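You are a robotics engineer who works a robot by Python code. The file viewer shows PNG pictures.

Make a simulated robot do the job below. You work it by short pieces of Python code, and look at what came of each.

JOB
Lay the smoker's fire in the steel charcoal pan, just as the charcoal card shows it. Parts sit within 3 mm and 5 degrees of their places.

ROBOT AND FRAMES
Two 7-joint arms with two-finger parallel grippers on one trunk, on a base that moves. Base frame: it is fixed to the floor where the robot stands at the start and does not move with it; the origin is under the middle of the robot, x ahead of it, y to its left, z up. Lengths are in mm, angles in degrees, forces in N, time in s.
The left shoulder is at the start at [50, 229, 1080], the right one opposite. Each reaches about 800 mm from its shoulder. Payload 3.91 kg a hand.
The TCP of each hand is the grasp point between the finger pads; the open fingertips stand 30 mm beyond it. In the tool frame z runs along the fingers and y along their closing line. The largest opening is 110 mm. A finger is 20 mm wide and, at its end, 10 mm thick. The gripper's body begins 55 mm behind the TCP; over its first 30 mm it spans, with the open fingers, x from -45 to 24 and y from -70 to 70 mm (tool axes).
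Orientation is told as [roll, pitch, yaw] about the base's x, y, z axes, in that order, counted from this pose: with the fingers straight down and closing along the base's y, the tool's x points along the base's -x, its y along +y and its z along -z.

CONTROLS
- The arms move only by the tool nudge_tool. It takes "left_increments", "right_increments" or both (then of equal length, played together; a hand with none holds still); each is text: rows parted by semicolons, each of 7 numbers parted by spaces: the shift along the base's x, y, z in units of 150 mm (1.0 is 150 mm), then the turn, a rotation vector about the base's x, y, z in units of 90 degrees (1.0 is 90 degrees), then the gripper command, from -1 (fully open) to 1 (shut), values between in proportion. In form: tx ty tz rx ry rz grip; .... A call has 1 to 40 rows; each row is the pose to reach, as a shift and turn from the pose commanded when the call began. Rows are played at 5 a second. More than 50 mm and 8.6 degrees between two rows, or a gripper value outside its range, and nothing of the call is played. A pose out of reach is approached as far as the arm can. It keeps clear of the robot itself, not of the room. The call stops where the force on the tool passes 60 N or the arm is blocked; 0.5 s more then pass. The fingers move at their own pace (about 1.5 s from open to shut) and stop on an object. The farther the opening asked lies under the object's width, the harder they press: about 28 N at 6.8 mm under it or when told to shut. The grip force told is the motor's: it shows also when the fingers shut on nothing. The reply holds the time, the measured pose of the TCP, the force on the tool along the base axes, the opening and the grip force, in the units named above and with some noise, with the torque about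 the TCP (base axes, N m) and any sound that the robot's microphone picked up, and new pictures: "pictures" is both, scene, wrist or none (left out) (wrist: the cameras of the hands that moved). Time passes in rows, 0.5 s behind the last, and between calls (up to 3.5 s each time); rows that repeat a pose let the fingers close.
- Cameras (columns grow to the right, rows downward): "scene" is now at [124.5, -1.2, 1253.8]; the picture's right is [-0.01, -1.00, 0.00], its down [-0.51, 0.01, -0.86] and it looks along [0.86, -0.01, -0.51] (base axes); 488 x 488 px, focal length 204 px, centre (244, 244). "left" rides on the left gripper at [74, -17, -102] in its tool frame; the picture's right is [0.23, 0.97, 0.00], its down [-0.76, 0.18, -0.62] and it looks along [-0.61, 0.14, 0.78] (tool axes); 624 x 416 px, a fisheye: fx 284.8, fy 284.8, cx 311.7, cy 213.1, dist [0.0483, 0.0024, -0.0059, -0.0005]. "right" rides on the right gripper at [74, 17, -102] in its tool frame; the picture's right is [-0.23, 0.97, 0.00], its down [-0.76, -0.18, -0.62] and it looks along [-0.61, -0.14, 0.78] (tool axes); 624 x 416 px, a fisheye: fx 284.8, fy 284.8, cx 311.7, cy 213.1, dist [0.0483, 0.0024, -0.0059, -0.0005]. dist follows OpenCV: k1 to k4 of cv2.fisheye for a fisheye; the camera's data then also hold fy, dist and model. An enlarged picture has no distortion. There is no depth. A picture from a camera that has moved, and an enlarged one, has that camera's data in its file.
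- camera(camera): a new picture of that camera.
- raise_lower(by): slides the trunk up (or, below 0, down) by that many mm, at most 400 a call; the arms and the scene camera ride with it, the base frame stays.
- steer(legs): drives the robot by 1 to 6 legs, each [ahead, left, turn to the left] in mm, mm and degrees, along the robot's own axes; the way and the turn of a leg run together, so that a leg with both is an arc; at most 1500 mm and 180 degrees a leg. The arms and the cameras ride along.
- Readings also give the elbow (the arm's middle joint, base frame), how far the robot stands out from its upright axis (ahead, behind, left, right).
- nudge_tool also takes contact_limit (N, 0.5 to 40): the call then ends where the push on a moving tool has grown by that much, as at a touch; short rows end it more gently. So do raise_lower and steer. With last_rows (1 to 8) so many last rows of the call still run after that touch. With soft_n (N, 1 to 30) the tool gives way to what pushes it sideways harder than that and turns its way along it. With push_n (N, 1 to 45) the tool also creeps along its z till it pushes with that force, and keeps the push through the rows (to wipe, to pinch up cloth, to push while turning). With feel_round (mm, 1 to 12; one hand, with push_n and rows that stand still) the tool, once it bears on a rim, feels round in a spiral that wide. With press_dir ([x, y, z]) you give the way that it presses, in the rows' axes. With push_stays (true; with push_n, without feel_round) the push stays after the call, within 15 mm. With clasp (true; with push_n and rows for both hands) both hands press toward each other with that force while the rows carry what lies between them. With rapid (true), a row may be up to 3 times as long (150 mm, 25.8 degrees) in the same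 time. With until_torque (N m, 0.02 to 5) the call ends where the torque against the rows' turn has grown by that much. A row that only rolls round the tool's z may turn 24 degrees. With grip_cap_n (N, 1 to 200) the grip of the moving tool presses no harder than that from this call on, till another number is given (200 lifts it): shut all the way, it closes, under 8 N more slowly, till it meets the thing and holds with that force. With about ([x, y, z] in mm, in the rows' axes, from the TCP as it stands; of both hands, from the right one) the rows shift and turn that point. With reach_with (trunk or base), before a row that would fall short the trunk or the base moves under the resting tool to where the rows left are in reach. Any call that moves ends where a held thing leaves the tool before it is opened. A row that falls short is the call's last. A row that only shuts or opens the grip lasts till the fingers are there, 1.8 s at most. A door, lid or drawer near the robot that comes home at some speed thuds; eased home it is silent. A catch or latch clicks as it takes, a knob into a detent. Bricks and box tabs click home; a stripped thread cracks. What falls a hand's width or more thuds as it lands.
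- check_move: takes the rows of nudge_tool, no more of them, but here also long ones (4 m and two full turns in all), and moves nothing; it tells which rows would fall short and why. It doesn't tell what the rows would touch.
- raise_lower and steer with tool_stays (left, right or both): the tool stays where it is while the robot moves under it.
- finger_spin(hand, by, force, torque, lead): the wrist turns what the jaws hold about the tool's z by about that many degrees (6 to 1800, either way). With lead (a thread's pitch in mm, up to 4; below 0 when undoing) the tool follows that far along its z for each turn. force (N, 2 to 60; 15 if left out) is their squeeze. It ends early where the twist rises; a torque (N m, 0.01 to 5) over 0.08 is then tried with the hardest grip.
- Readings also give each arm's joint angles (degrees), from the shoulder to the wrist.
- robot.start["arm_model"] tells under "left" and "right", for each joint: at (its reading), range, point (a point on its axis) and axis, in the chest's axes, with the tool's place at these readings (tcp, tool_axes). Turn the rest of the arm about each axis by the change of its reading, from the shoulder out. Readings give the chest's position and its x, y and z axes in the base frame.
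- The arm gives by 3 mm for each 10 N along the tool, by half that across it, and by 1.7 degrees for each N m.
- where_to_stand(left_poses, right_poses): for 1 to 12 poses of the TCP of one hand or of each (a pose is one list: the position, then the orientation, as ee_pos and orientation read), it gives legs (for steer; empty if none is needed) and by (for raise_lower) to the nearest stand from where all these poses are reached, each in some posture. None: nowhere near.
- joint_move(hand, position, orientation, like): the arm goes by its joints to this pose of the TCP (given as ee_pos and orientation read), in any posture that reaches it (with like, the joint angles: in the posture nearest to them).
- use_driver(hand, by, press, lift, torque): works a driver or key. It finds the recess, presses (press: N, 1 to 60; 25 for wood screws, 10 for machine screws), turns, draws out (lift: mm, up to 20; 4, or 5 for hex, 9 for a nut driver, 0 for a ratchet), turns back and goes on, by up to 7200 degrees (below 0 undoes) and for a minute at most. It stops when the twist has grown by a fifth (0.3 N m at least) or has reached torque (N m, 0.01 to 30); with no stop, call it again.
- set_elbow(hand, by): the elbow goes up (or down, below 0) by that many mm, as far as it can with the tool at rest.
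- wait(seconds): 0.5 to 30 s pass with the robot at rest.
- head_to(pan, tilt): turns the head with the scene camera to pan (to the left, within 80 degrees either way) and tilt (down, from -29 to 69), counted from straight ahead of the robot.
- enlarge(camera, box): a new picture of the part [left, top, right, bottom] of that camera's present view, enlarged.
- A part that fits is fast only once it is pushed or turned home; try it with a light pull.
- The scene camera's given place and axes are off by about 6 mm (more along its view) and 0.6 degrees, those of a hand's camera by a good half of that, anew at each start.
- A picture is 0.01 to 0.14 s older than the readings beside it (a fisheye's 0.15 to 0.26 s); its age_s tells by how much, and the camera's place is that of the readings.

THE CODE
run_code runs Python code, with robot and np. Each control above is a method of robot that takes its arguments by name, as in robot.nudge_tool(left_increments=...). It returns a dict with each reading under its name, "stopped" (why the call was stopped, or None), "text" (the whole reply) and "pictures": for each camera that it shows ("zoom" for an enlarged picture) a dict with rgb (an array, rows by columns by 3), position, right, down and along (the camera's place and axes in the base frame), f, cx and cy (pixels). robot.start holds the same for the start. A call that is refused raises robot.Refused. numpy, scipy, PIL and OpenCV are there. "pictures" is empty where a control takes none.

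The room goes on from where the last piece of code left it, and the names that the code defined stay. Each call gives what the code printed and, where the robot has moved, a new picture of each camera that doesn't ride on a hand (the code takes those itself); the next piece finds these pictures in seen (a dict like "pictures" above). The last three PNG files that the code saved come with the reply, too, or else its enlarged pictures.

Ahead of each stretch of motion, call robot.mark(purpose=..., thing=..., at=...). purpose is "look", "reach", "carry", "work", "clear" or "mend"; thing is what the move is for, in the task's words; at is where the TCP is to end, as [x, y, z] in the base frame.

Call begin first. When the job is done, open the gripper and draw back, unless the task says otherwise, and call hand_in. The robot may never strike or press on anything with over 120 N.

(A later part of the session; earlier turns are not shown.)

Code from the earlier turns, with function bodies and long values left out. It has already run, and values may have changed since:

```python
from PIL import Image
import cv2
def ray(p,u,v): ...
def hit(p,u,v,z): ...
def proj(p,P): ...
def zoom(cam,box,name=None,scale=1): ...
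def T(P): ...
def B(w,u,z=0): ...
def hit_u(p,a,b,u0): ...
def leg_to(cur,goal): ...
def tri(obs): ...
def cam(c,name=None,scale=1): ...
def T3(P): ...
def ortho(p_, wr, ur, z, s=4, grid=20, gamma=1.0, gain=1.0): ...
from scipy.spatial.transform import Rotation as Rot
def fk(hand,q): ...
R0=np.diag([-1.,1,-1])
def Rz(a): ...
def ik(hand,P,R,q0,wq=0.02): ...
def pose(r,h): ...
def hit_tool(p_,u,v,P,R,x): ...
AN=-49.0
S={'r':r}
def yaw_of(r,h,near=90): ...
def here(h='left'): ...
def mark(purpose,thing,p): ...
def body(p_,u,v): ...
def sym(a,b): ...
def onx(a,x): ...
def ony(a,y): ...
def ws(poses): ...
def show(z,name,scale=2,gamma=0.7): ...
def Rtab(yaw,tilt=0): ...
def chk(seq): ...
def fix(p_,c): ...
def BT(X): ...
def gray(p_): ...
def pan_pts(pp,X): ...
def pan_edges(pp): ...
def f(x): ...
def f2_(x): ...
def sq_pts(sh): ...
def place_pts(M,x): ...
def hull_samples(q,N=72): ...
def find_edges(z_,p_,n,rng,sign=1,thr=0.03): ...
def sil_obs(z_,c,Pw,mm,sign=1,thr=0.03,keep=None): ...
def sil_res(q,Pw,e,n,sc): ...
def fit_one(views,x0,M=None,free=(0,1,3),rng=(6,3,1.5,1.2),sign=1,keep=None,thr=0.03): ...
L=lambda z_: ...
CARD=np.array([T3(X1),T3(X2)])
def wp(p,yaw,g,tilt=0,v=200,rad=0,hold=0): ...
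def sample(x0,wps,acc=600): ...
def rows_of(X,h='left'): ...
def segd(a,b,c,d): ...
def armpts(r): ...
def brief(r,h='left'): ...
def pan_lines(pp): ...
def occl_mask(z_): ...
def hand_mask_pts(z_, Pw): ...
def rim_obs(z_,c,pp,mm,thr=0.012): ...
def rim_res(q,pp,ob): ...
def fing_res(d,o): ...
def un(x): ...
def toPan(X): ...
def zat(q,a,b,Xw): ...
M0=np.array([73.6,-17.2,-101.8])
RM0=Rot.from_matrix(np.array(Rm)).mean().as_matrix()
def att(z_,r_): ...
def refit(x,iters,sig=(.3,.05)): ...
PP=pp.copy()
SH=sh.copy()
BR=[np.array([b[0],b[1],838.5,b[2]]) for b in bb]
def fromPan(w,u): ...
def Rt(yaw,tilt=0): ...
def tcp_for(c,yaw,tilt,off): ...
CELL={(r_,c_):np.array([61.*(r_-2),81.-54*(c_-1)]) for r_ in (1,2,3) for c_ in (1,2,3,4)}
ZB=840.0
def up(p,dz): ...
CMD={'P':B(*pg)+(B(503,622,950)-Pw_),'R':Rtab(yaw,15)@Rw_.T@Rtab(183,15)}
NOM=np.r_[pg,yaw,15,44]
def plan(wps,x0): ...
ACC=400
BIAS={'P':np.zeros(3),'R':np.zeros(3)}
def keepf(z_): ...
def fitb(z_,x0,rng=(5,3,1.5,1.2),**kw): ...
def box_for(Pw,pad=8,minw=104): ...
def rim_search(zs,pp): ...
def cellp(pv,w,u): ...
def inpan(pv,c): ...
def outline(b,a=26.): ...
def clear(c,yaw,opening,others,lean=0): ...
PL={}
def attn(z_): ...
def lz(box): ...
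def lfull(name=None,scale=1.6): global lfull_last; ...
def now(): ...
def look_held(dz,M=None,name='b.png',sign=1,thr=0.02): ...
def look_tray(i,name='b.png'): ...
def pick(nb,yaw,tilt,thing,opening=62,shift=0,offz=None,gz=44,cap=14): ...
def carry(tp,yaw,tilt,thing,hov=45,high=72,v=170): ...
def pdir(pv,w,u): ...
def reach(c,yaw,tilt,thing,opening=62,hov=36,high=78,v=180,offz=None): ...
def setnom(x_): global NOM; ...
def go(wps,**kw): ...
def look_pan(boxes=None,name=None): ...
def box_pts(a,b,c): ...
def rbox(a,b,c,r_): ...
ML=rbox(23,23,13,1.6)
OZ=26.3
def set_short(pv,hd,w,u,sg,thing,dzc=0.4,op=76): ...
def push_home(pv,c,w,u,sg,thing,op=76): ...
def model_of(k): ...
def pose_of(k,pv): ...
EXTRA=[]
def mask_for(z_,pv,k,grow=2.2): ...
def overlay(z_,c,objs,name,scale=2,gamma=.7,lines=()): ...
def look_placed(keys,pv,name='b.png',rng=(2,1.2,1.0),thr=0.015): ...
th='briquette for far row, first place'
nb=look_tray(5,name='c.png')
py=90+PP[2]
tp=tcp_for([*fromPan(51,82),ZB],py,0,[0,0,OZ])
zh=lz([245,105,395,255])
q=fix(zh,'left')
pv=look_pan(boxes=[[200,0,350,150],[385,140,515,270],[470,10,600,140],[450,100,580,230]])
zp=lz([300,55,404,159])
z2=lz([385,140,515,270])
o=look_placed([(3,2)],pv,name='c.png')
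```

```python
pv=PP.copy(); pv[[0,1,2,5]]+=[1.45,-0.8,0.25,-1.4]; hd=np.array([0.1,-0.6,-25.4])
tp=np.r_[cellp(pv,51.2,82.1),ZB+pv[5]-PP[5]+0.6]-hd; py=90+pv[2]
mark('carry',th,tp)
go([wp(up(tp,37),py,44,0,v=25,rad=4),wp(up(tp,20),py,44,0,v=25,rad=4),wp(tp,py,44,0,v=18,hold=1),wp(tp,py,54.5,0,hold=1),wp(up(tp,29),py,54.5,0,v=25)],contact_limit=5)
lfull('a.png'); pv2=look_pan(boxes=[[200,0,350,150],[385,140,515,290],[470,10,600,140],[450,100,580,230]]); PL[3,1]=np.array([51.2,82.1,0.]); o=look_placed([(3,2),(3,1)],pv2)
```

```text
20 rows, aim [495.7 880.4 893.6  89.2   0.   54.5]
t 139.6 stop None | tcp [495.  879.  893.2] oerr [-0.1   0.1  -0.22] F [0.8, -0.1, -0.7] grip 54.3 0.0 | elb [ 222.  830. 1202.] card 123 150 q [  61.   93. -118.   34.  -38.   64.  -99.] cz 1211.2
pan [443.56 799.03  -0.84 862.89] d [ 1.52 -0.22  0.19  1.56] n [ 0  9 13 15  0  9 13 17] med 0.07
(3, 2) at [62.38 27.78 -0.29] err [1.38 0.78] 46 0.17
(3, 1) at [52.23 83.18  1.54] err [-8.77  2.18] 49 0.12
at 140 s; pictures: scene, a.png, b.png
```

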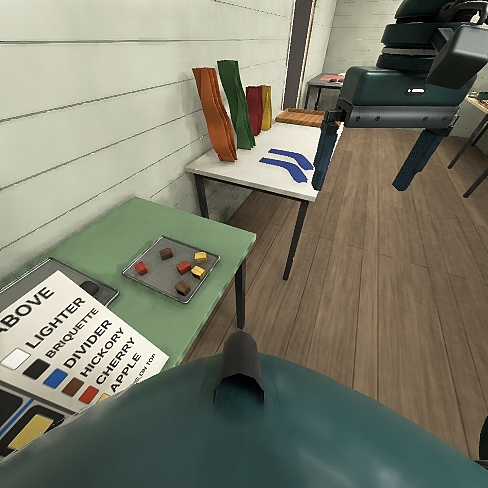

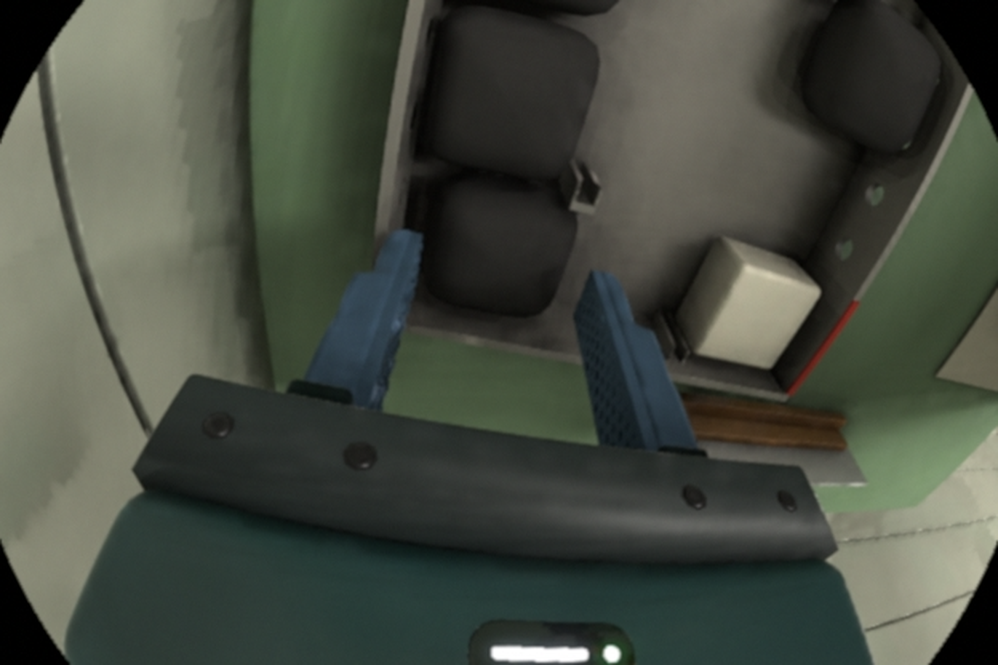

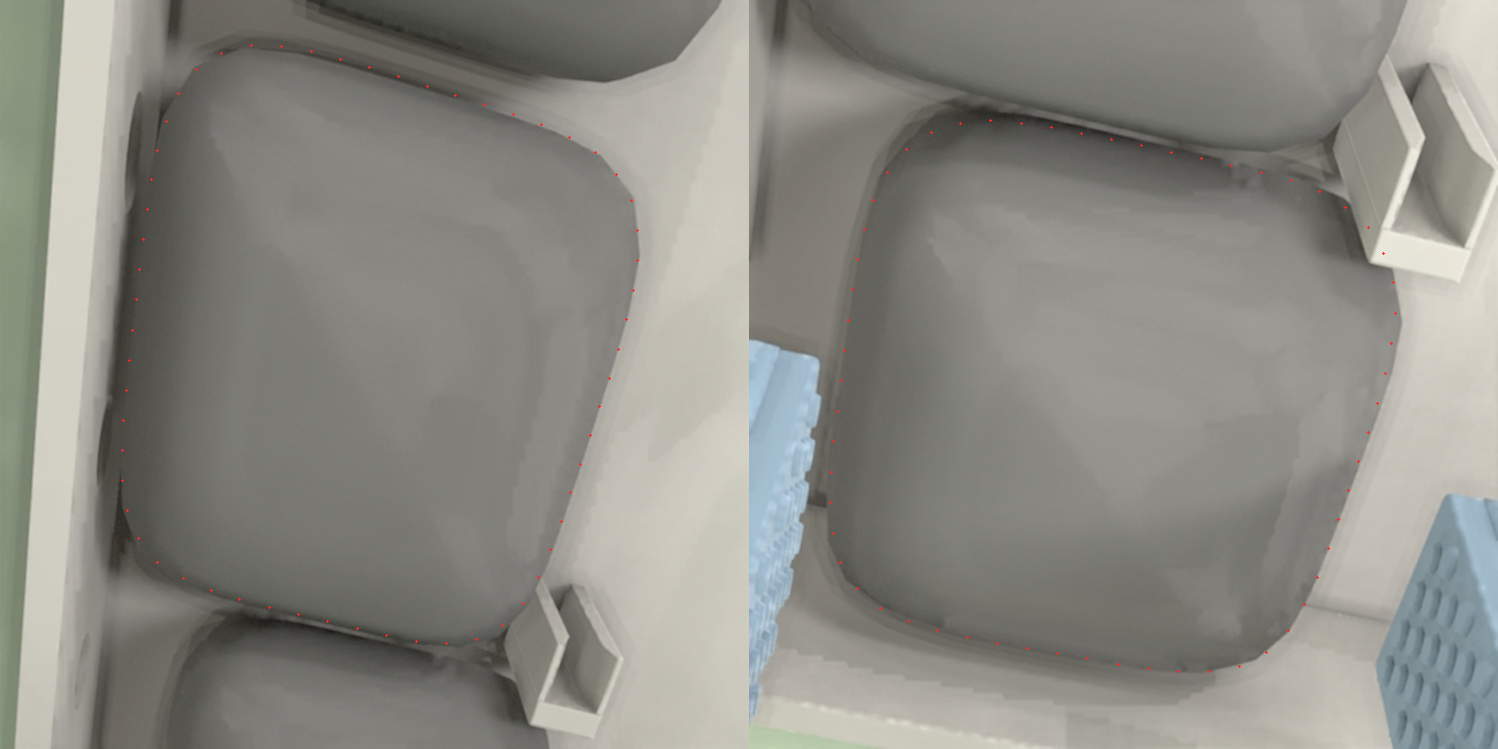

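```python
def Rtab(yaw,tilt=0,roll=0): return Rz(yaw+AN)@R0@Rot.from_euler('y',tilt,degrees=True).as_matrix()@Rot.from_euler('x',roll,degrees=True).as_matrix()
def Rt(yaw,tilt=0,roll=0): return Rz(-AN)@Rtab(yaw,tilt,roll)
def Rn(x_): return Rtab(x_[3],x_[4],x_[6])
def wp(p,yaw,g,tilt=0,v=200,rad=0,hold=0,roll=0): return dict(x=np.r_[np.array(p,float),yaw,tilt,g,roll],v=v,rad=rad,hold=hold)
def sample(x0,wps,acc=600):
    pts=[x0]+[w['x'] for w in wps]
    def Ln(a,b,v=200): d=b-a; return max(np.linalg.norm(d[:3]),np.linalg.norm(d[[3,4,6]])*(5.2 if v>30 else 2.0),1e-6)
    X=[pts[0]]; V=[wps[0]['v']]
    for i,w in enumerate(wps):
        a=X[-1]; b=pts[i+1]; last=i==len(wps)-1
        if not last and w['rad']>0:
            c=pts[i+2]; la=Ln(a,b); lc=Ln(b,c); ra=min(w['rad'],la*0.95); rc=min(w['rad'],lc*0.5)
            b0=b+(a-b)*ra/la; b1=b+(c-b)*rc/lc
            for t in np.linspace(0,1,40)[1:]: X.append(a+(b0-a)*t); V.append(w['v'])
            for t in np.linspace(0,1,40)[1:]: X.append((1-t)**2*b0+2*t*(1-t)*b+t*t*b1); V.append(w['v']*(1-t)+t*wps[i+1]['v'])
        else:
            for t in np.linspace(0,1,60)[1:]: X.append(a+(b-a)*t); V.append(w['v'])
            if not last: V[-1]=min(V[-1],25)
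    X=np.array(X); V=np.array(V,float); vm=V.max(); ds=np.array([Ln(X[i],X[i+1],vm) for i in range(len(X)-1)])
    V[0]=min(V[0],30); V[-1]=min(V[-1],10)
    for i in range(1,len(V)): V[i]=min(V[i],np.sqrt(V[i-1]**2+2*acc*ds[i-1]))
    for i in range(len(V)-2,-1,-1): V[i]=min(V[i],np.sqrt(V[i+1]**2+2*acc*ds[i]))
    t=np.r_[0,np.cumsum(2*ds/(V[1:]+V[:-1]))]; n=max(1,int(np.ceil(t[-1]/0.2)))
    tt=np.linspace(0,t[-1],n+1)[1:]
    return np.stack([np.interp(tt,t,X[:,k]) for k in range(7)],1)
def plan(wps,x0):
    out=[]; cur=[]; I=[0,1,2,3,4,6]
    for w in wps:
        cur.append(w)
        if w['hold'] or w is wps[-1]:
            X=np.array([w['x']]) if len(cur)==1 and np.allclose(w['x'][I],x0[I],atol=0.02) else sample(x0,cur,acc=ACC)
            out+=list(X)+[X[-1]]*max(0,int(w['hold'])); x0=X[-1]; cur=[]
    return np.array(out)
def setnom(x_):
    global NOM
    NOM=np.array(x_,float); CMD['P']=B(*NOM[:3])+BIAS['P']; CMD['R']=Rn(NOM)
def brief(r,h='left'):
    P,R=pose(r,h); er=Rot.from_matrix(Rz(-AN)@R@Rn(NOM).T@Rz(AN)).as_rotvec(degrees=True); s_,e_,w_=armpts(r); F=Rz(-AN)@np.array(r['left_ft_force'])
    print('  t',r['time_s'],'| tcp',T3(P).round(1),'oerr',er.round(1),'F',F.round(1),'grip',r[h+'_grip_width'],r[h+'_finger_force'],'| elb',e_.round(),'card',round(segd(s_,e_,*CARD)),round(segd(e_,w_,*CARD)),'q',np.round(r[h+'_joint angles']),'cz',r['chest position'][2])
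    extra={k:v for k,v in r.items() if not k.startswith(('left_','right_','left joints','right joints')) and k not in ('stopped','time_s','text','pictures','trunk travel left (down, up)','robot x, y, heading','stands out','chest position','chest axes','head pan, tilt','stops so far')}
    if extra: print('  ',extra)
def go(wps,check=False,stop_ok=False,**kw):
    import re
    x0=NOM.copy(); X=plan(wps,x0)
    rows=[np.r_[(B(*x_[:3])+BIAS['P']-CMD['P'])/150,Rot.from_matrix(Rn(x_)@CMD['R'].T).as_rotvec(degrees=True)/90,np.clip(1-x_[5]/55,-1,1)] for x_ in X]
    s_='; '.join(' '.join('%.5f'%v for v in q) for q in rows)
    c=robot.check_move(left_increments=s_)
    if check or 'every row is in reach' not in c['text']:
        print(len(X),'rows:',c['text'])
        if check: return X
        raise RuntimeError('not in reach')
    r=robot.nudge_tool(left_increments=s_,**kw); S['r']=r; S['X']=X; x_=X[-1]
    if r['stopped']:
        k=int(re.search(r'row (\d+)',r['stopped']).group(1)); Y=np.vstack([x0,X])[max(0,k-3):k+1]
        D=np.concatenate([np.linspace(Y[i],Y[i+1],30) for i in range(len(Y)-1)]); m=T3(np.array(r['left_ee_pos']))
        x_=D[np.argmin(np.linalg.norm(D[:,:3]-m,axis=1))].copy(); x_[5]=Y[-1,5]
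    setnom(x_); print(len(X),'rows, now',NOM.round(1)); brief(r)
    if r['stopped'] and not stop_ok: raise RuntimeError('stopped')
    return r
def attn(z_):
    P=B(*NOM[:3]); R=Rn(NOM); z_['position']=P+R@M0; z_['right'],z_['down'],z_['along']=(R@RM0).T; z_['nom']=NOM.copy(); return z_
setnom(np.r_[NOM,0])
pv=PP.copy(); pv[[0,1,2,5]]+=[1.2,-0.5,0.2,0.3]; py=90+pv[2]; RO=12; op=79
def byN(w,u,z): return np.r_[cellp(pv,w,u),z+pv[5]-PP[5]]-Rt(py,0,RO)@[0,op/2,30]   # TCP for a place of the near pad's tip
pa0=byN(22.5,82.5,865); pa=byN(22.5,82.5,835.5); pb=byN(62.3-25.4,81.0,835.5); print(pa0,pa,pb)
mark('work',th,pb)
wps=[wp(pa0,py,op,v=25,roll=RO,hold=1),wp(pa,py,op,v=25,rad=2,roll=RO),wp(pb,py,op,v=20,hold=1,roll=RO),wp(pb+pdir(pv,-3,0),py,op,v=25,rad=2,roll=RO),wp(up(pb,31)+pdir(pv,-5,0),py,op,v=25,roll=RO)]
go(wps,contact_limit=4)
lfull('a.png'); pv2=look_pan(); PL[3,1]=np.array([62.3,81.5,0.]); o=look_placed([(3,2),(3,1)],pv2)
```

```text
[499.34 880.45 902.86] [499.34 880.45 873.36] [513.71 878.74 873.36]
24 rows, now [508.7 878.8 904.4  89.2   0.   79.   12. ]
  t 144.8 | tcp [508.9 878.9 906. ] oerr [-0.1  0.1 -0.2] F [ 0.7 -0.1  0.2] grip 78.7 0.0 | elb [ 207.  863. 1232.] card 144 168 q [  54.  102. -106.   51.  -47.   47.  -92.] cz 1211.3
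pan [443.22 799.34  -0.76 861.59] d [1.18 0.08 0.28 0.26] n [ 0 13 26  3  0 14 25  3] med 0.11
(3, 2) at [62.34 27.64 -0.79] err [1.34 0.64] 37 0.12
(3, 1) at [63.11 82.77  0.98] err [2.11 1.77] 54 0.16
at 145 s; pictures: scene, a.png, b.png
```

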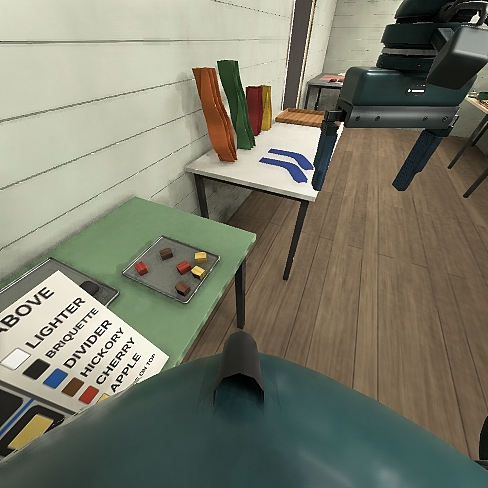

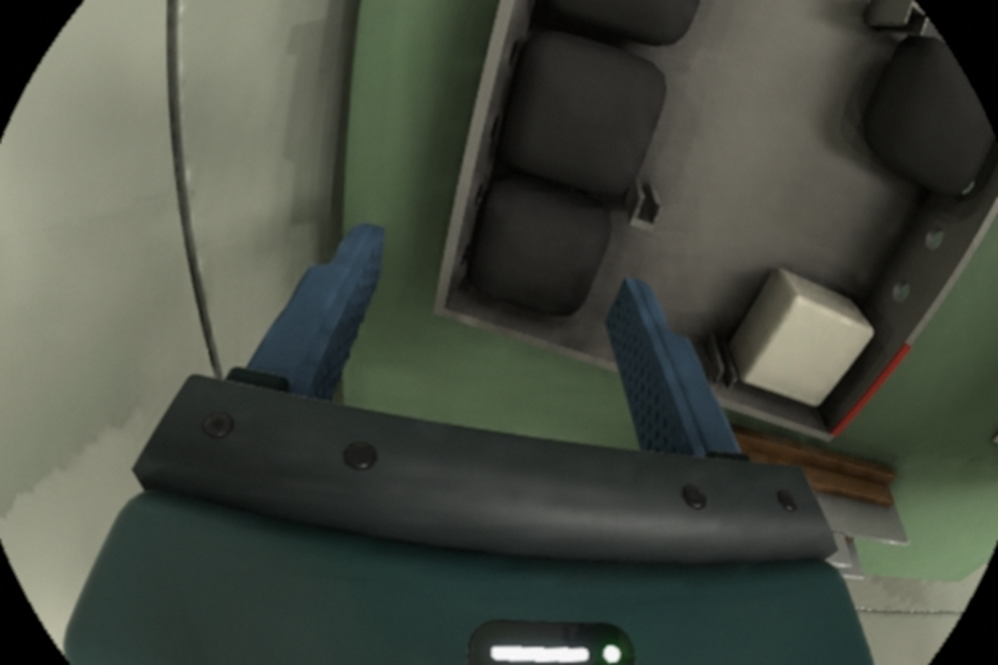

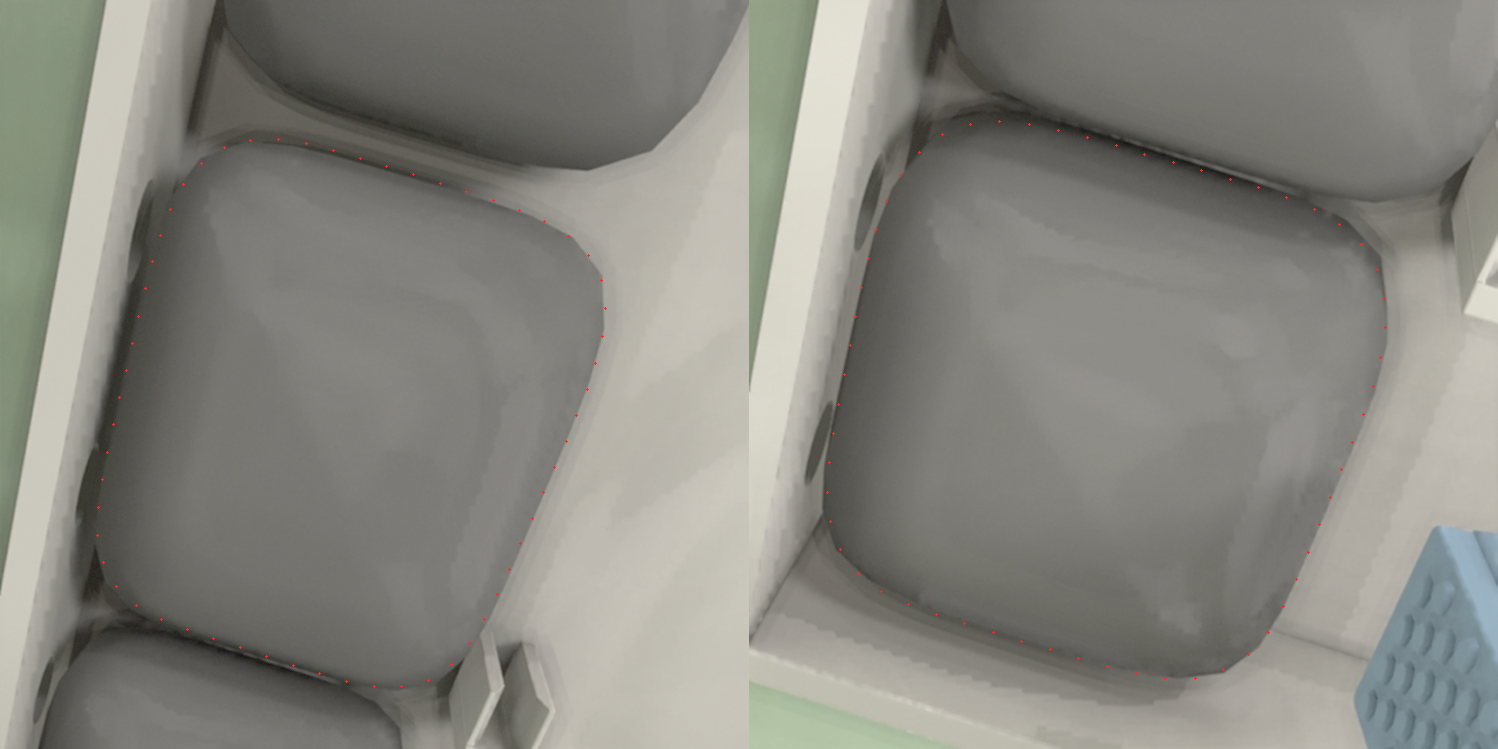

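```python
PL[3,1]=o[3,1]-[0,0.3,0]
th='briquette for near row, second place'
b=BR[7]; yaw=90+b[3]; pg=tcp_for(b[:3],yaw,0,[0,0,OZ])
mark('reach',th,pg)
r=robot.raise_lower(by=60); S['r']=r; x_=NOM.copy(); x_[2]+=60; setnom(x_); brief(r)
go([wp(up(pg,85),yaw,63,v=180,rad=34),wp(up(pg,36),yaw,63,v=70)])
nb=look_tray(7,name='c.png')
assert np.linalg.norm((nb-BR[7])[:2])<4
pick(nb,90+nb[3],0,th,opening=63,offz=OZ)
assert 48<S['r']['left_grip_width']<53
py=90+PP[2]; tp=tcp_for([*fromPan(-50,27),ZB],py,0,[0,0,OZ])
carry(tp,py,0,th)
def look_held(dz,name='b.png'):
    z_=lz([245,105,395,255]); t=NOM[:3]; c=t+[0,0,-dz]
    o=fitb(z_,[*c,NOM[3]],rng=(4,2,1.2,1.2),thr=0.02); o2=fitb(z_,o[0],free=(0,1,2,3),rng=(1.5,1.2),thr=0.02)
    overlay(z_,'left',[place_pts(sq_pts(SH),o[0])],name,1.3,.55)
    print('held',o[0]-NOM[:4],o[1],round(o[2],2),'| z free',o2[0]-NOM[:4],round(o2[2],2)); return (0.7*o[0][:3]+0.3*o2[0][:3])-t,o[0][3]-NOM[3]
lfull('a.png'); pv=look_pan(); hd,dy=look_held(OZ)
```

```text
t 146.1 | tcp [510.3 877.4 963.5] oerr [-0.1  0.1 -0.2] F [ 0.1 -0.2  1.6] grip 78.7 0.1 | elb [ 205.  862. 1294.] card 205 222 q [  57.  102. -108.   50.  -48.   48.  -92.] cz 1272.3
13 rows, now [358.2 603.5 900.8  96.2   0.   63.    0. ]
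  t 149.2 | tcp [359.4 603.3 899.6] oerr [-0.   0.2 -0. ] F [ 0.1 -0.8  0.6] grip 63.9 0.1 | elb [ 232.  815. 1264.] card 185 187 q [ 43.  90. -78.  90. -89.  55. -20.] cz 1273.7
tray 7 [358.04 604.79 838.5    5.76] d [-0.18  1.28  0.   -0.46] 69 0.09
11 rows, now [358.  604.8 864.8  95.8   0.   44.    0. ]
  t 152.7 | tcp [359.1 603.3 863.9] oerr [-0.   0.2 -0.2] F [0.6 0.  0.9] grip 50.4 12.4 | elb [ 238.  799. 1246.] card 173 176 q [ 40.  86. -80.  85. -90.  50. -21.] cz 1273.7
13 rows, now [392.5 827.2 911.3  89.    0.   44.    0. ]
  t 155.7 | tcp [392.2 826.1 912.1] oerr [-0.2  0.1  0.1] F [-1.  -0.6 -0.1] grip 50.4 12.8 | elb [ 192.  875. 1321.] card 221 206 q [  46.  108. -103.   79.  -56.   41.  -73.] cz 1269.0
pan [442.36 799.49  -1.19 859.82] d [ 0.32  0.24 -0.15 -1.51] n [ 0 23 18 11  4 24 18 14] med 0.09
held [  0.06   0.89 -26.3   -1.83] 44 0.14 | z free [  0.06  -0.32 -24.32  -0.29] 0.05
at 156 s; pictures: scene, c.png, a.png, b.png
```

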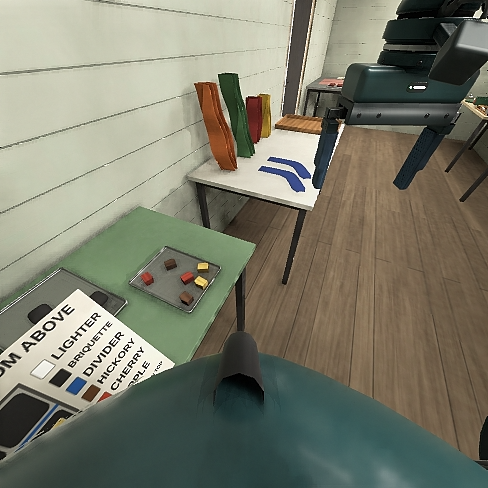

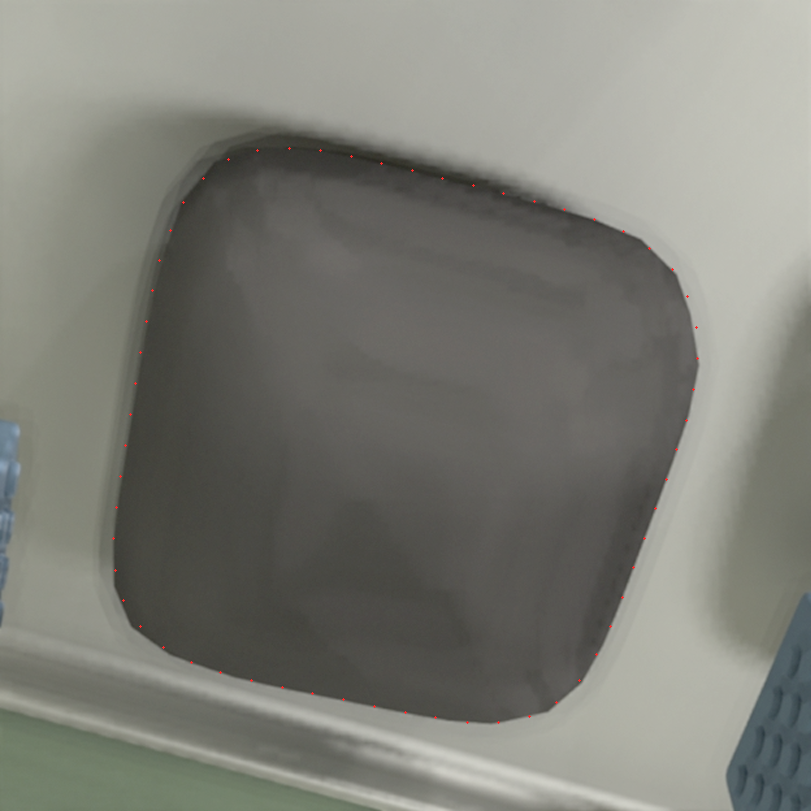

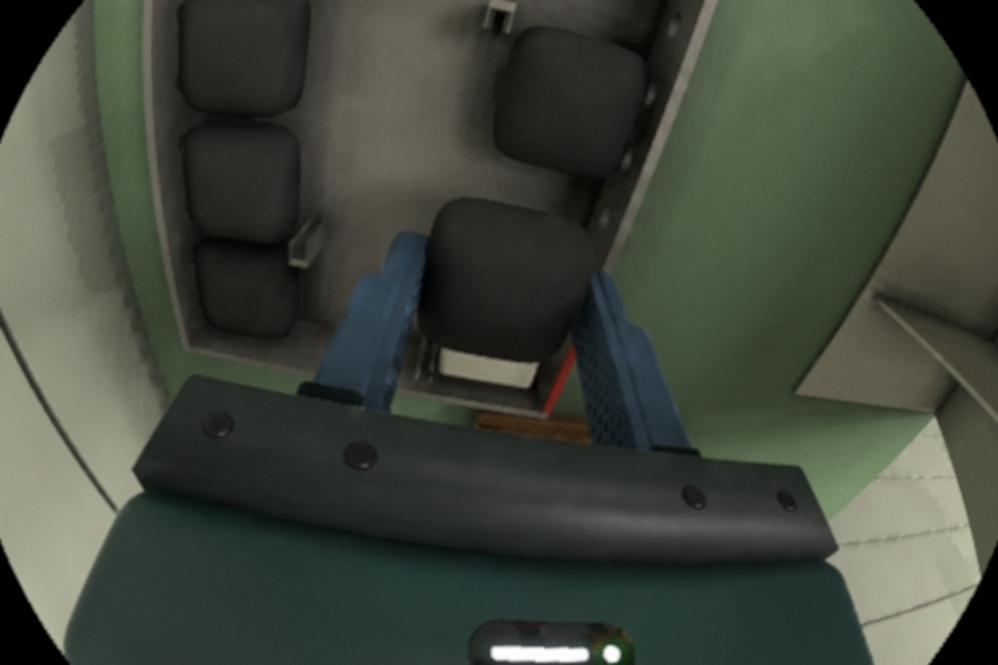

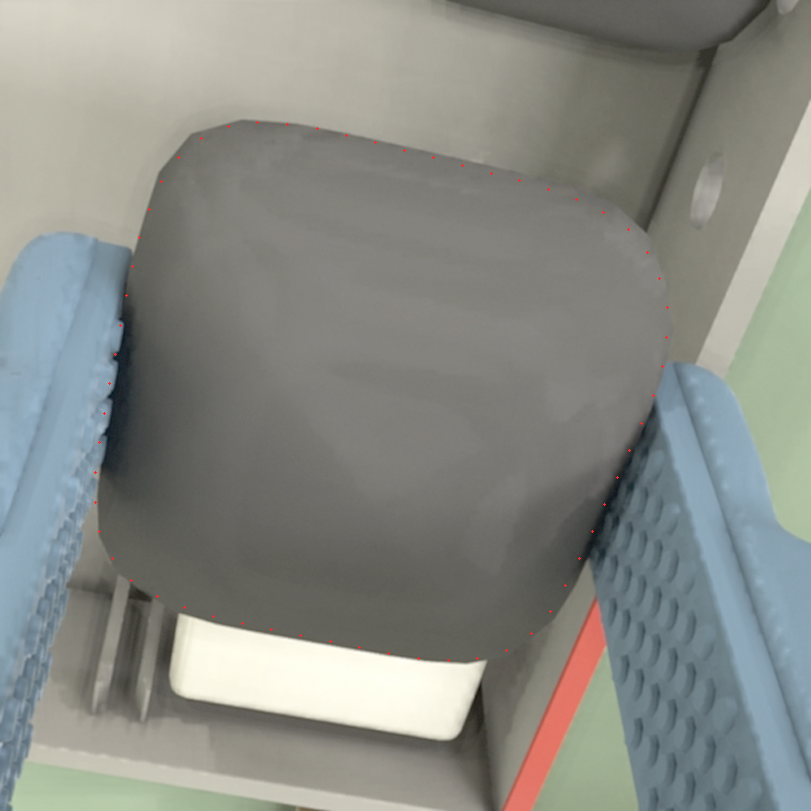

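```python
hd=np.array([0.06,0.0,-25.0])
set_short(pv,hd,-50,27.0,-1,th,dzc=0.5)
pv=look_pan(); PL[1,2]=np.array([-50,27.,0.]); o=look_placed([(1,2)],pv,name='c.png')
assert abs(o[1,2][0]+50)<2 and abs(o[1,2][1]-27)<2
push_home(pv,o[1,2],-62.2,27.0,-1,th)
lfull('a.png'); pv=look_pan(); PL[1,2]=np.array([-62.3,27.,0.]); o=look_placed([(1,3),(1,2)],pv); PL[1,2]=o[1,2]
```

```text
22 rows, now [383.9 827.7 893.   88.8   0.   76.    0. ]
  t 160.6 | tcp [383.8 826.7 892.6] oerr [ 0.   0.3 -0.4] F [-0.  -0.4 -0.2] grip 75.8 0.0 | elb [ 194.  872. 1312.] card 216 195 q [  47.  106. -107.   79.  -56.   38.  -73.] cz 1269.5
pan [441.86 799.49  -0.81 861.82] d [-0.19  0.23  0.22  0.5 ] n [ 0 29  1 14  0 30  1 21] med 0.1
(1, 2) at [-50.28  27.05  -1.08] err [10.72  0.05] 42 0.17
19 rows, now [371.7 827.5 898.5  89.2   0.   76.    0. ]
  t 164.8 | tcp [373.1 826.4 900. ] oerr [-0.1  0.1 -0.3] F [-1.  -1.   0.2] grip 75.8 0.1 | elb [ 189.  877. 1320.] card 221 194 q [  45.  109. -105.   84.  -58.   37.  -70.] cz 1269.5
pan [442.6  799.97  -0.9  861.26] d [ 0.56  0.72  0.13 -0.07] n [ 0 35  3 17  5 38  3 23] med 0.09
(1, 3) at [-62.7  -27.39   0.42] err [-1.7  -0.39] 56 0.16
(1, 2) at [-62.94  25.35   0.47] err [-1.94 -1.65] 38 0.05
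at 165 s; pictures: scene, c.png, a.png, b.png
```

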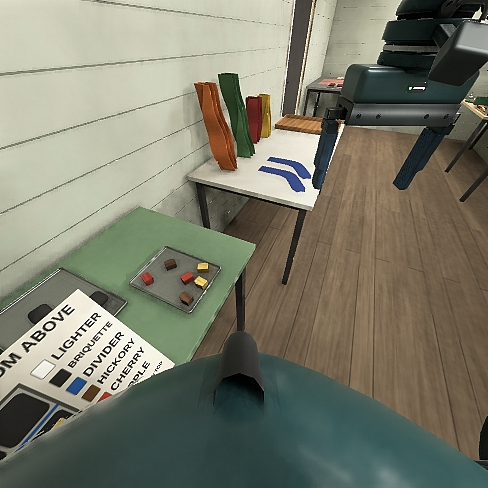

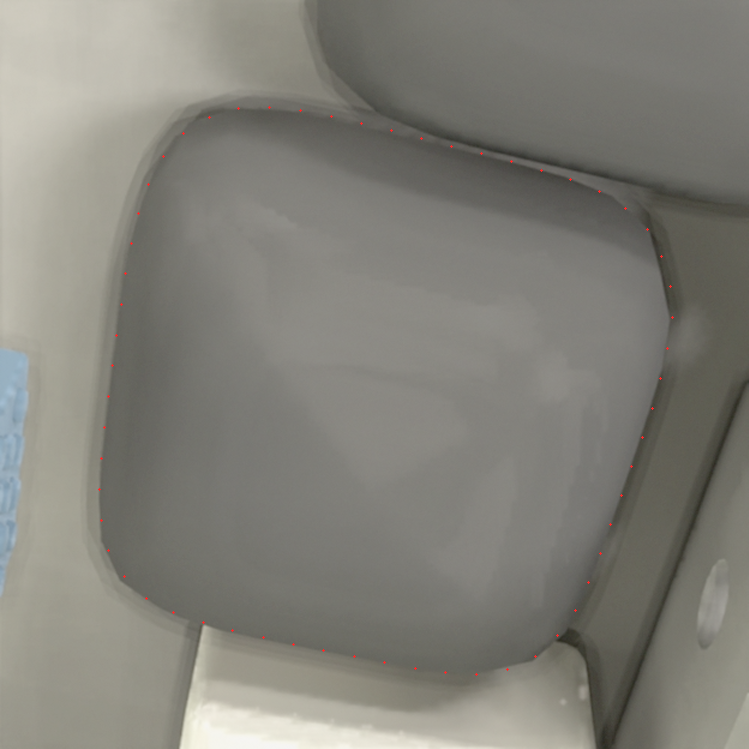

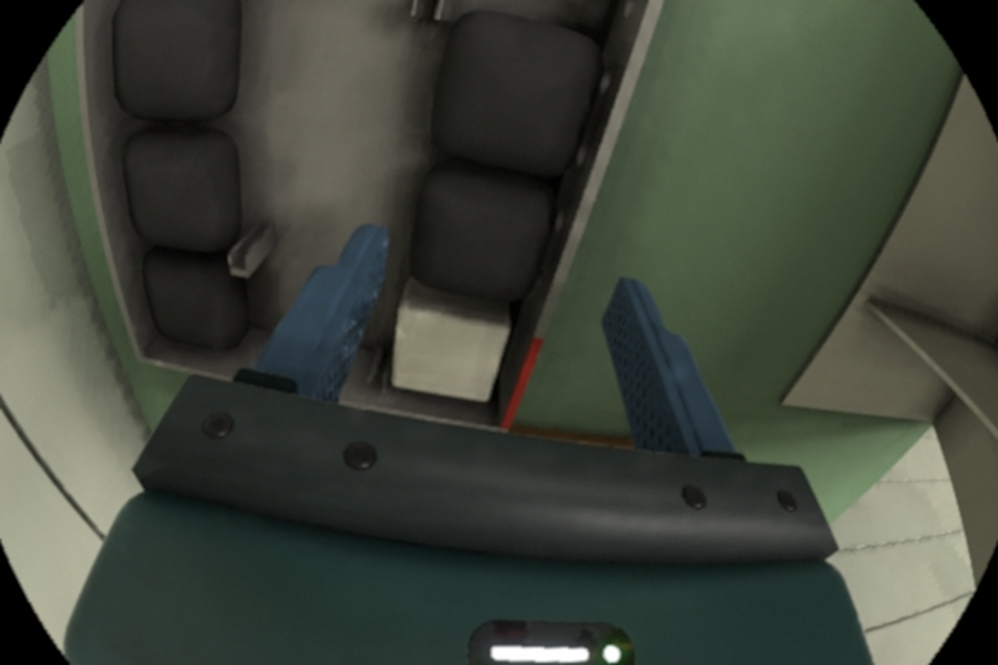

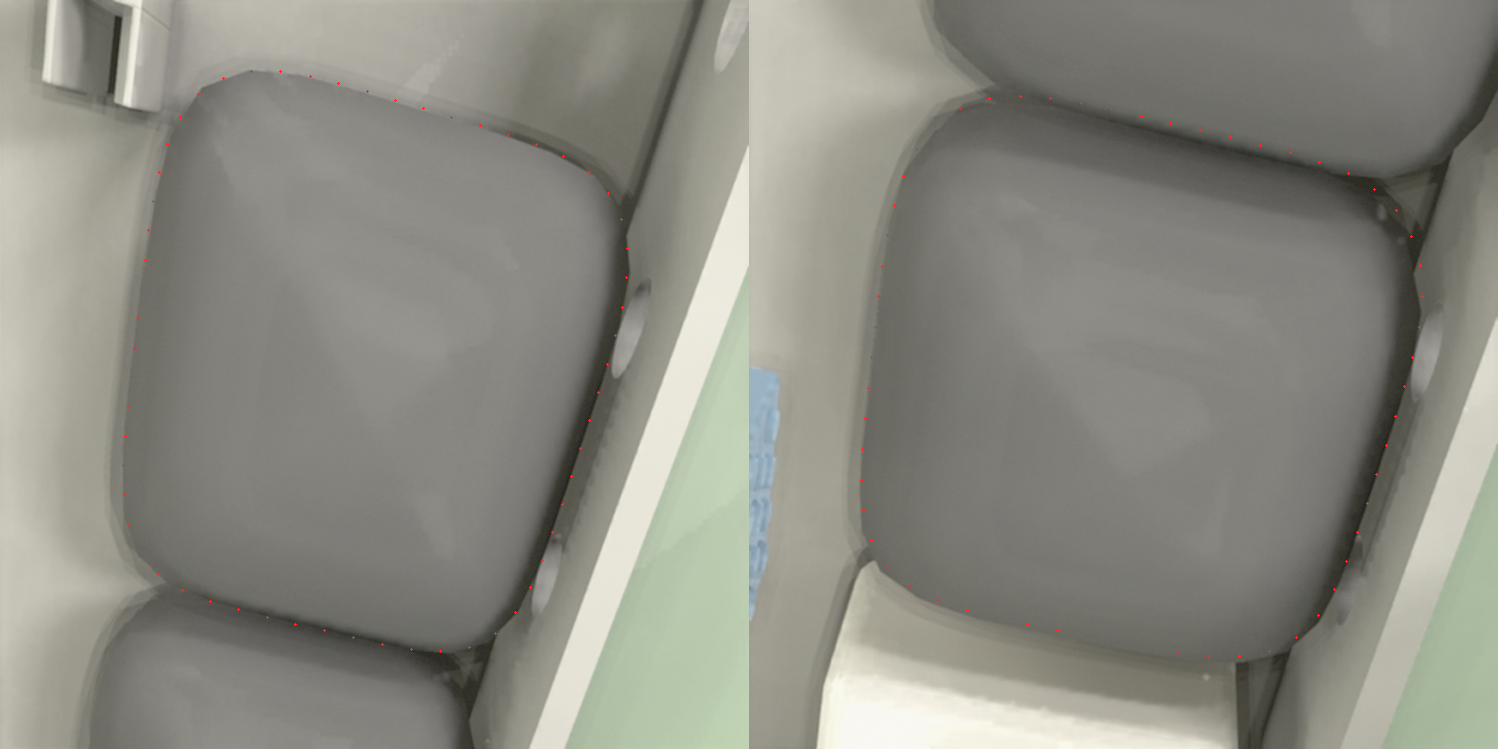

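```python
PL[1,2]=np.array([-62.9,26.1,0.4])
th='briquette for near row, fourth place'
def fetch(i,th,w,u,opening=63):
    global nb,py,tp,pv,hd,dy
    reach(BR[i],90+BR[i][3],0,th,opening=opening,offz=OZ)
    nb=look_tray(i,name='c.png')
    assert np.linalg.norm((nb-BR[i])[:2])<4
    pick(nb,90+nb[3],0,th,opening=opening,offz=OZ)
    assert 48<S['r']['left_grip_width']<53
    py=90+PP[2]; tp=tcp_for([*fromPan(w,u),ZB],py,0,[0,0,OZ])
    carry(tp,py,0,th)
    lfull('a.png'); pv=look_pan(); hd,dy=look_held(OZ-1)
fetch(6,th,-51.8,-81.9)
```

```text
14 rows, now [359.1 524.  900.8  67.6   0.   63.    0. ]
  t 168.0 | tcp [359.2 523.1 899.5] oerr [ 0.3  0.2 -0.2] F [ 0.3 -0.9 -0.6] grip 63.3 0.0 | elb [ 244.  767. 1222.] card 155 175 q [ 48.  79. -73.  83. -95.  65. -44.] cz 1269.3
tray 6 [359.04 526.21 838.5  -22.52] d [-0.1   2.19  0.   -0.08] 72 0.07
11 rows, now [359.  526.2 864.8  67.5   0.   44.    0. ]
  t 171.2 | tcp [360.  527.  864.6] oerr [ 0.3  0.2 -0.1] F [0.8 0.3 0.3] grip 50.4 12.8 | elb [ 244.  758. 1204.] card 142 162 q [ 45.  76. -74.  79. -95.  60. -45.] cz 1269.3
12 rows, now [388.8 718.3 911.3  89.    0.   44.    0. ]
  t 174.0 | tcp [389.8 718.5 910.3] oerr [ 0.1  0.3 -0.3] F [-0.  -0.6 -0.1] grip 50.4 12.2 | elb [ 215.  849. 1304.] card 209 207 q [ 38. 102. -85.  85. -72.  46. -50.] cz 1269.3
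pan [442.3  800.44  -0.83 861.9 ] d [0.26 1.18 0.21 0.57] n [27 13  0  6 29 13  0  7] med 0.13
held [ -0.05  -1.78 -25.3   -0.66] 40 0.14 | z free [ -0.01  -2.13 -24.64  -0.69] 0.08
at 174 s; pictures: scene, c.png, a.png, b.png
```

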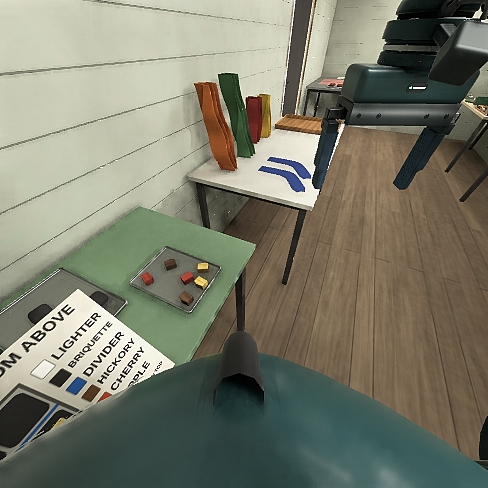

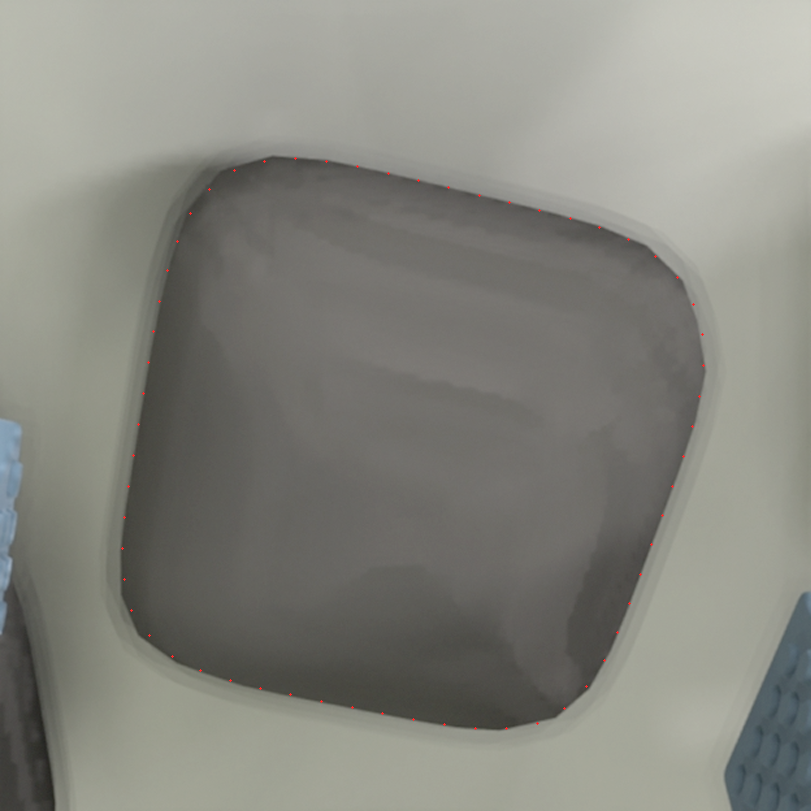

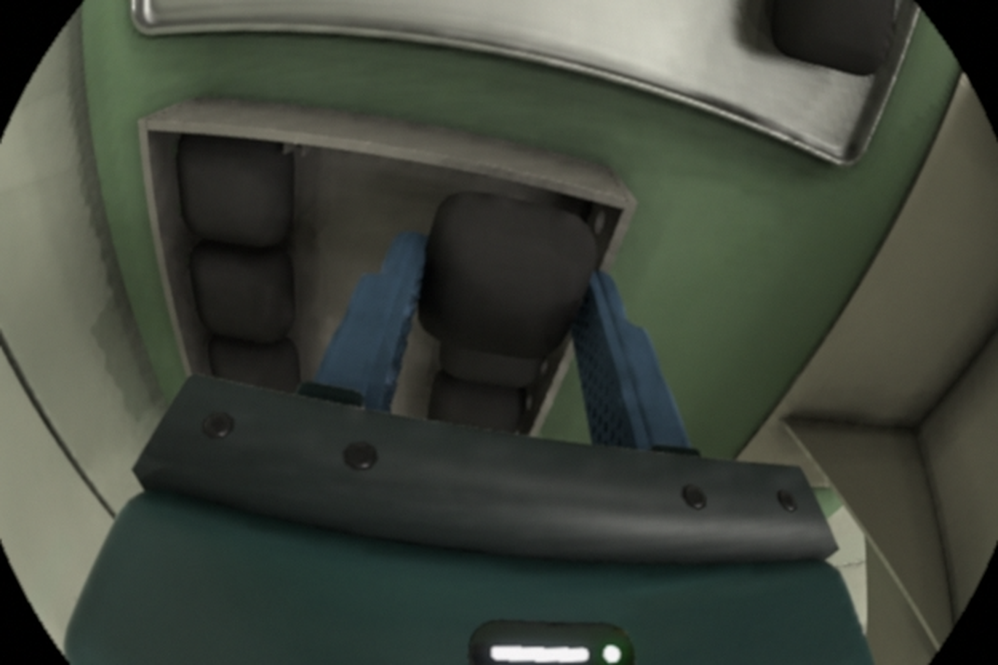

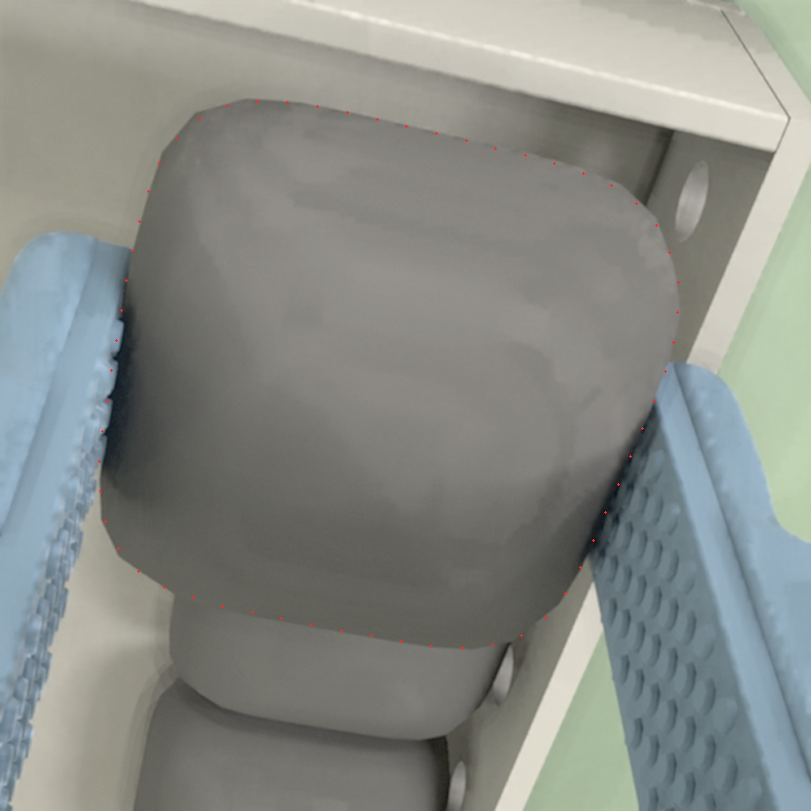

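```python
zh=lz([245,105,395,255]); cc=T3(hit(fix(zh,'left'),775/1.3,151/1.3,pv[5])); print(inpan(pv,cc),hd)
def set_short(pv,hd,w,u,sg,thing,dzc=0.4,op=76,rel=54.5):
    tp=np.r_[cellp(pv,w,u),ZB+pv[5]-PP[5]+dzc]-hd; py=90+pv[2]
    mark('carry',thing,tp)
    t2=np.r_[cellp(pv,w+sg*(op/2-29),u),tp[2]+30]
    go([wp(up(tp,37),py,44,0,v=25,rad=4),wp(tp,py,44,0,v=23,hold=1),wp(tp,py,rel,0,hold=1),wp(up(tp,30),py,rel,0,v=25),wp(t2,py,op,0,v=25,hold=1)],contact_limit=6)
set_short(pv,hd,-51.6,-81.8,-1,th,dzc=0.5,op=74,rel=54)
lfull('a.png'); pv=look_pan(); PL[1,4]=np.array([-51.6,-81.8,0.]); o=look_placed([(1,4)],pv)
```

```text
[ -90.22 -109.57] [ -0.04  -1.88 -25.1 ]
22 rows, now [381.5 719.5 896.2  89.2   0.   74.    0. ]
  t 178.6 | tcp [381.3 718.3 896.7] oerr [-0.4  0.1 -0.1] F [-0.1  0.3  1.6] grip 74.1 0.0 | elb [ 213.  846. 1302.] card 208 199 q [ 36. 101. -86.  86. -72.  43. -49.] cz 1269.3
pan [440.6  799.98  -1.16 860.91] d [-1.44  0.72 -0.12 -0.42] n [37 25  0  7 39 24  0 10] med 0.11
(1, 4) at [-51.41 -81.28   1.75] err [ 9.59 -0.28] 25 0.24
at 179 s; pictures: scene, a.png, b.png
```

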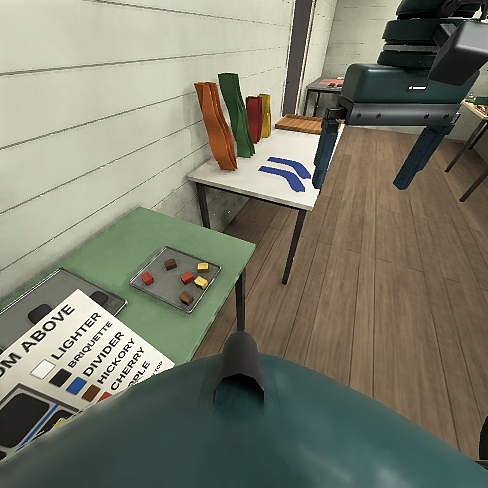

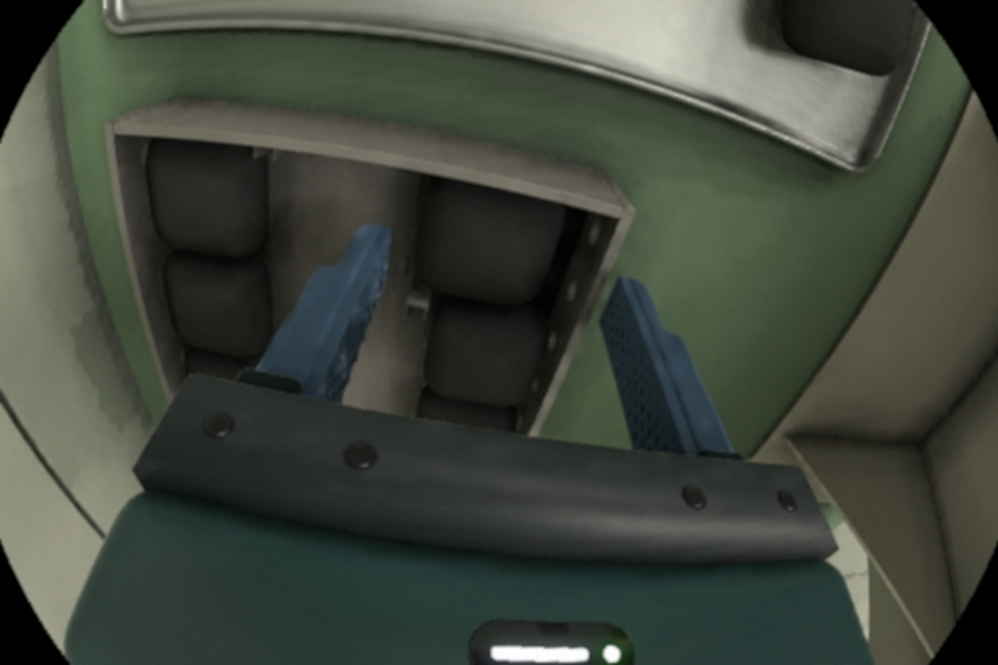

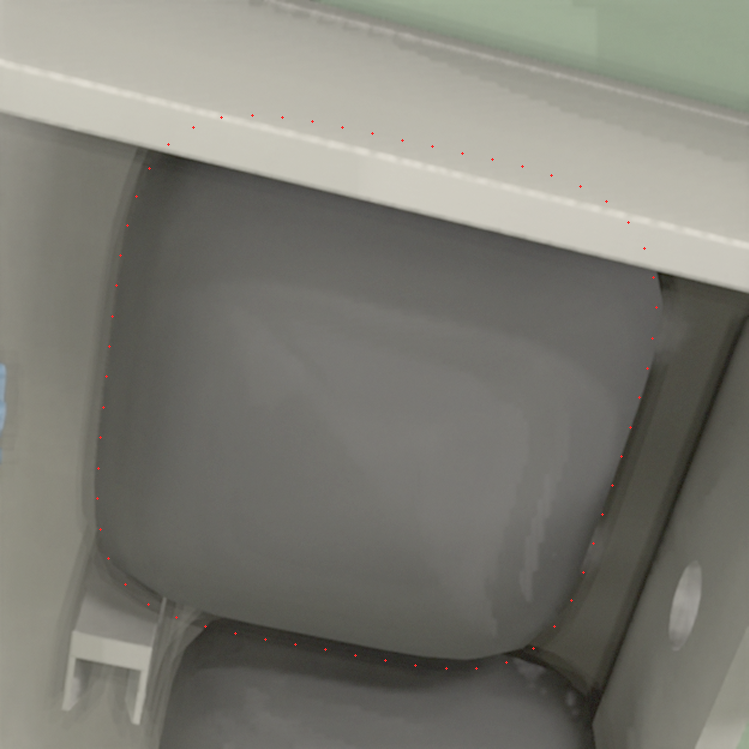

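```python
def push_home(pv,c,w,u,sg,thing,op=76):
    py=90+pv[2]; zt=ZB+pv[5]-PP[5]+25.0; op_=S['r']['left_grip_width']
    pa=np.r_[cellp(pv,inpan(pv,NOM)[0],c[1]),zt]; pb=np.r_[cellp(pv,w+sg*(op_/2-26.1),u),zt]
    mark('work',thing,pb)
    go([wp(pa,py,op,0,v=25,rad=2),wp(pb,py,op,0,v=20,hold=1),wp(pb+pdir(pv,-3*sg,0),py,op,0,v=25,rad=2),wp(up(pb,33)+pdir(pv,-4*sg,0),py,op,0,v=25)],contact_limit=4)
push_home(pv,[-51.4,-82.1],-62.0,-81.0,-1,th,op=74)
lfull('a.png'); pv=look_pan(); PL[1,4]=np.array([-62,-81.7,0.]); o=look_placed([(1,4),(1,3)],pv); PL[1,4]=o[1,4]
```

```text
20 rows, now [370.  720.4 897.6  88.8   0.   74.    0. ]
  t 183.1 | tcp [369.8 719.4 897.6] oerr [-0.3  0.  -0.1] F [-0.4 -0.2 -0.7] grip 74.1 0.1 | elb [ 213.  846. 1310.] card 213 197 q [ 35. 102. -85.  89. -73.  41. -47.] cz 1269.3
pan [441.9  799.87  -1.05 862.42] d [-0.14  0.61 -0.01  1.09] n [38 27  0  7 40 27  0  9] med 0.15
(1, 4) at [-62.8  -81.8   -0.07] err [-1.8 -0.8] 29 0.06
(1, 3) at [-62.82 -27.3   -0.49] err [-1.82 -0.3 ] 31 0.09
at 183 s; pictures: scene, a.png, b.png
```

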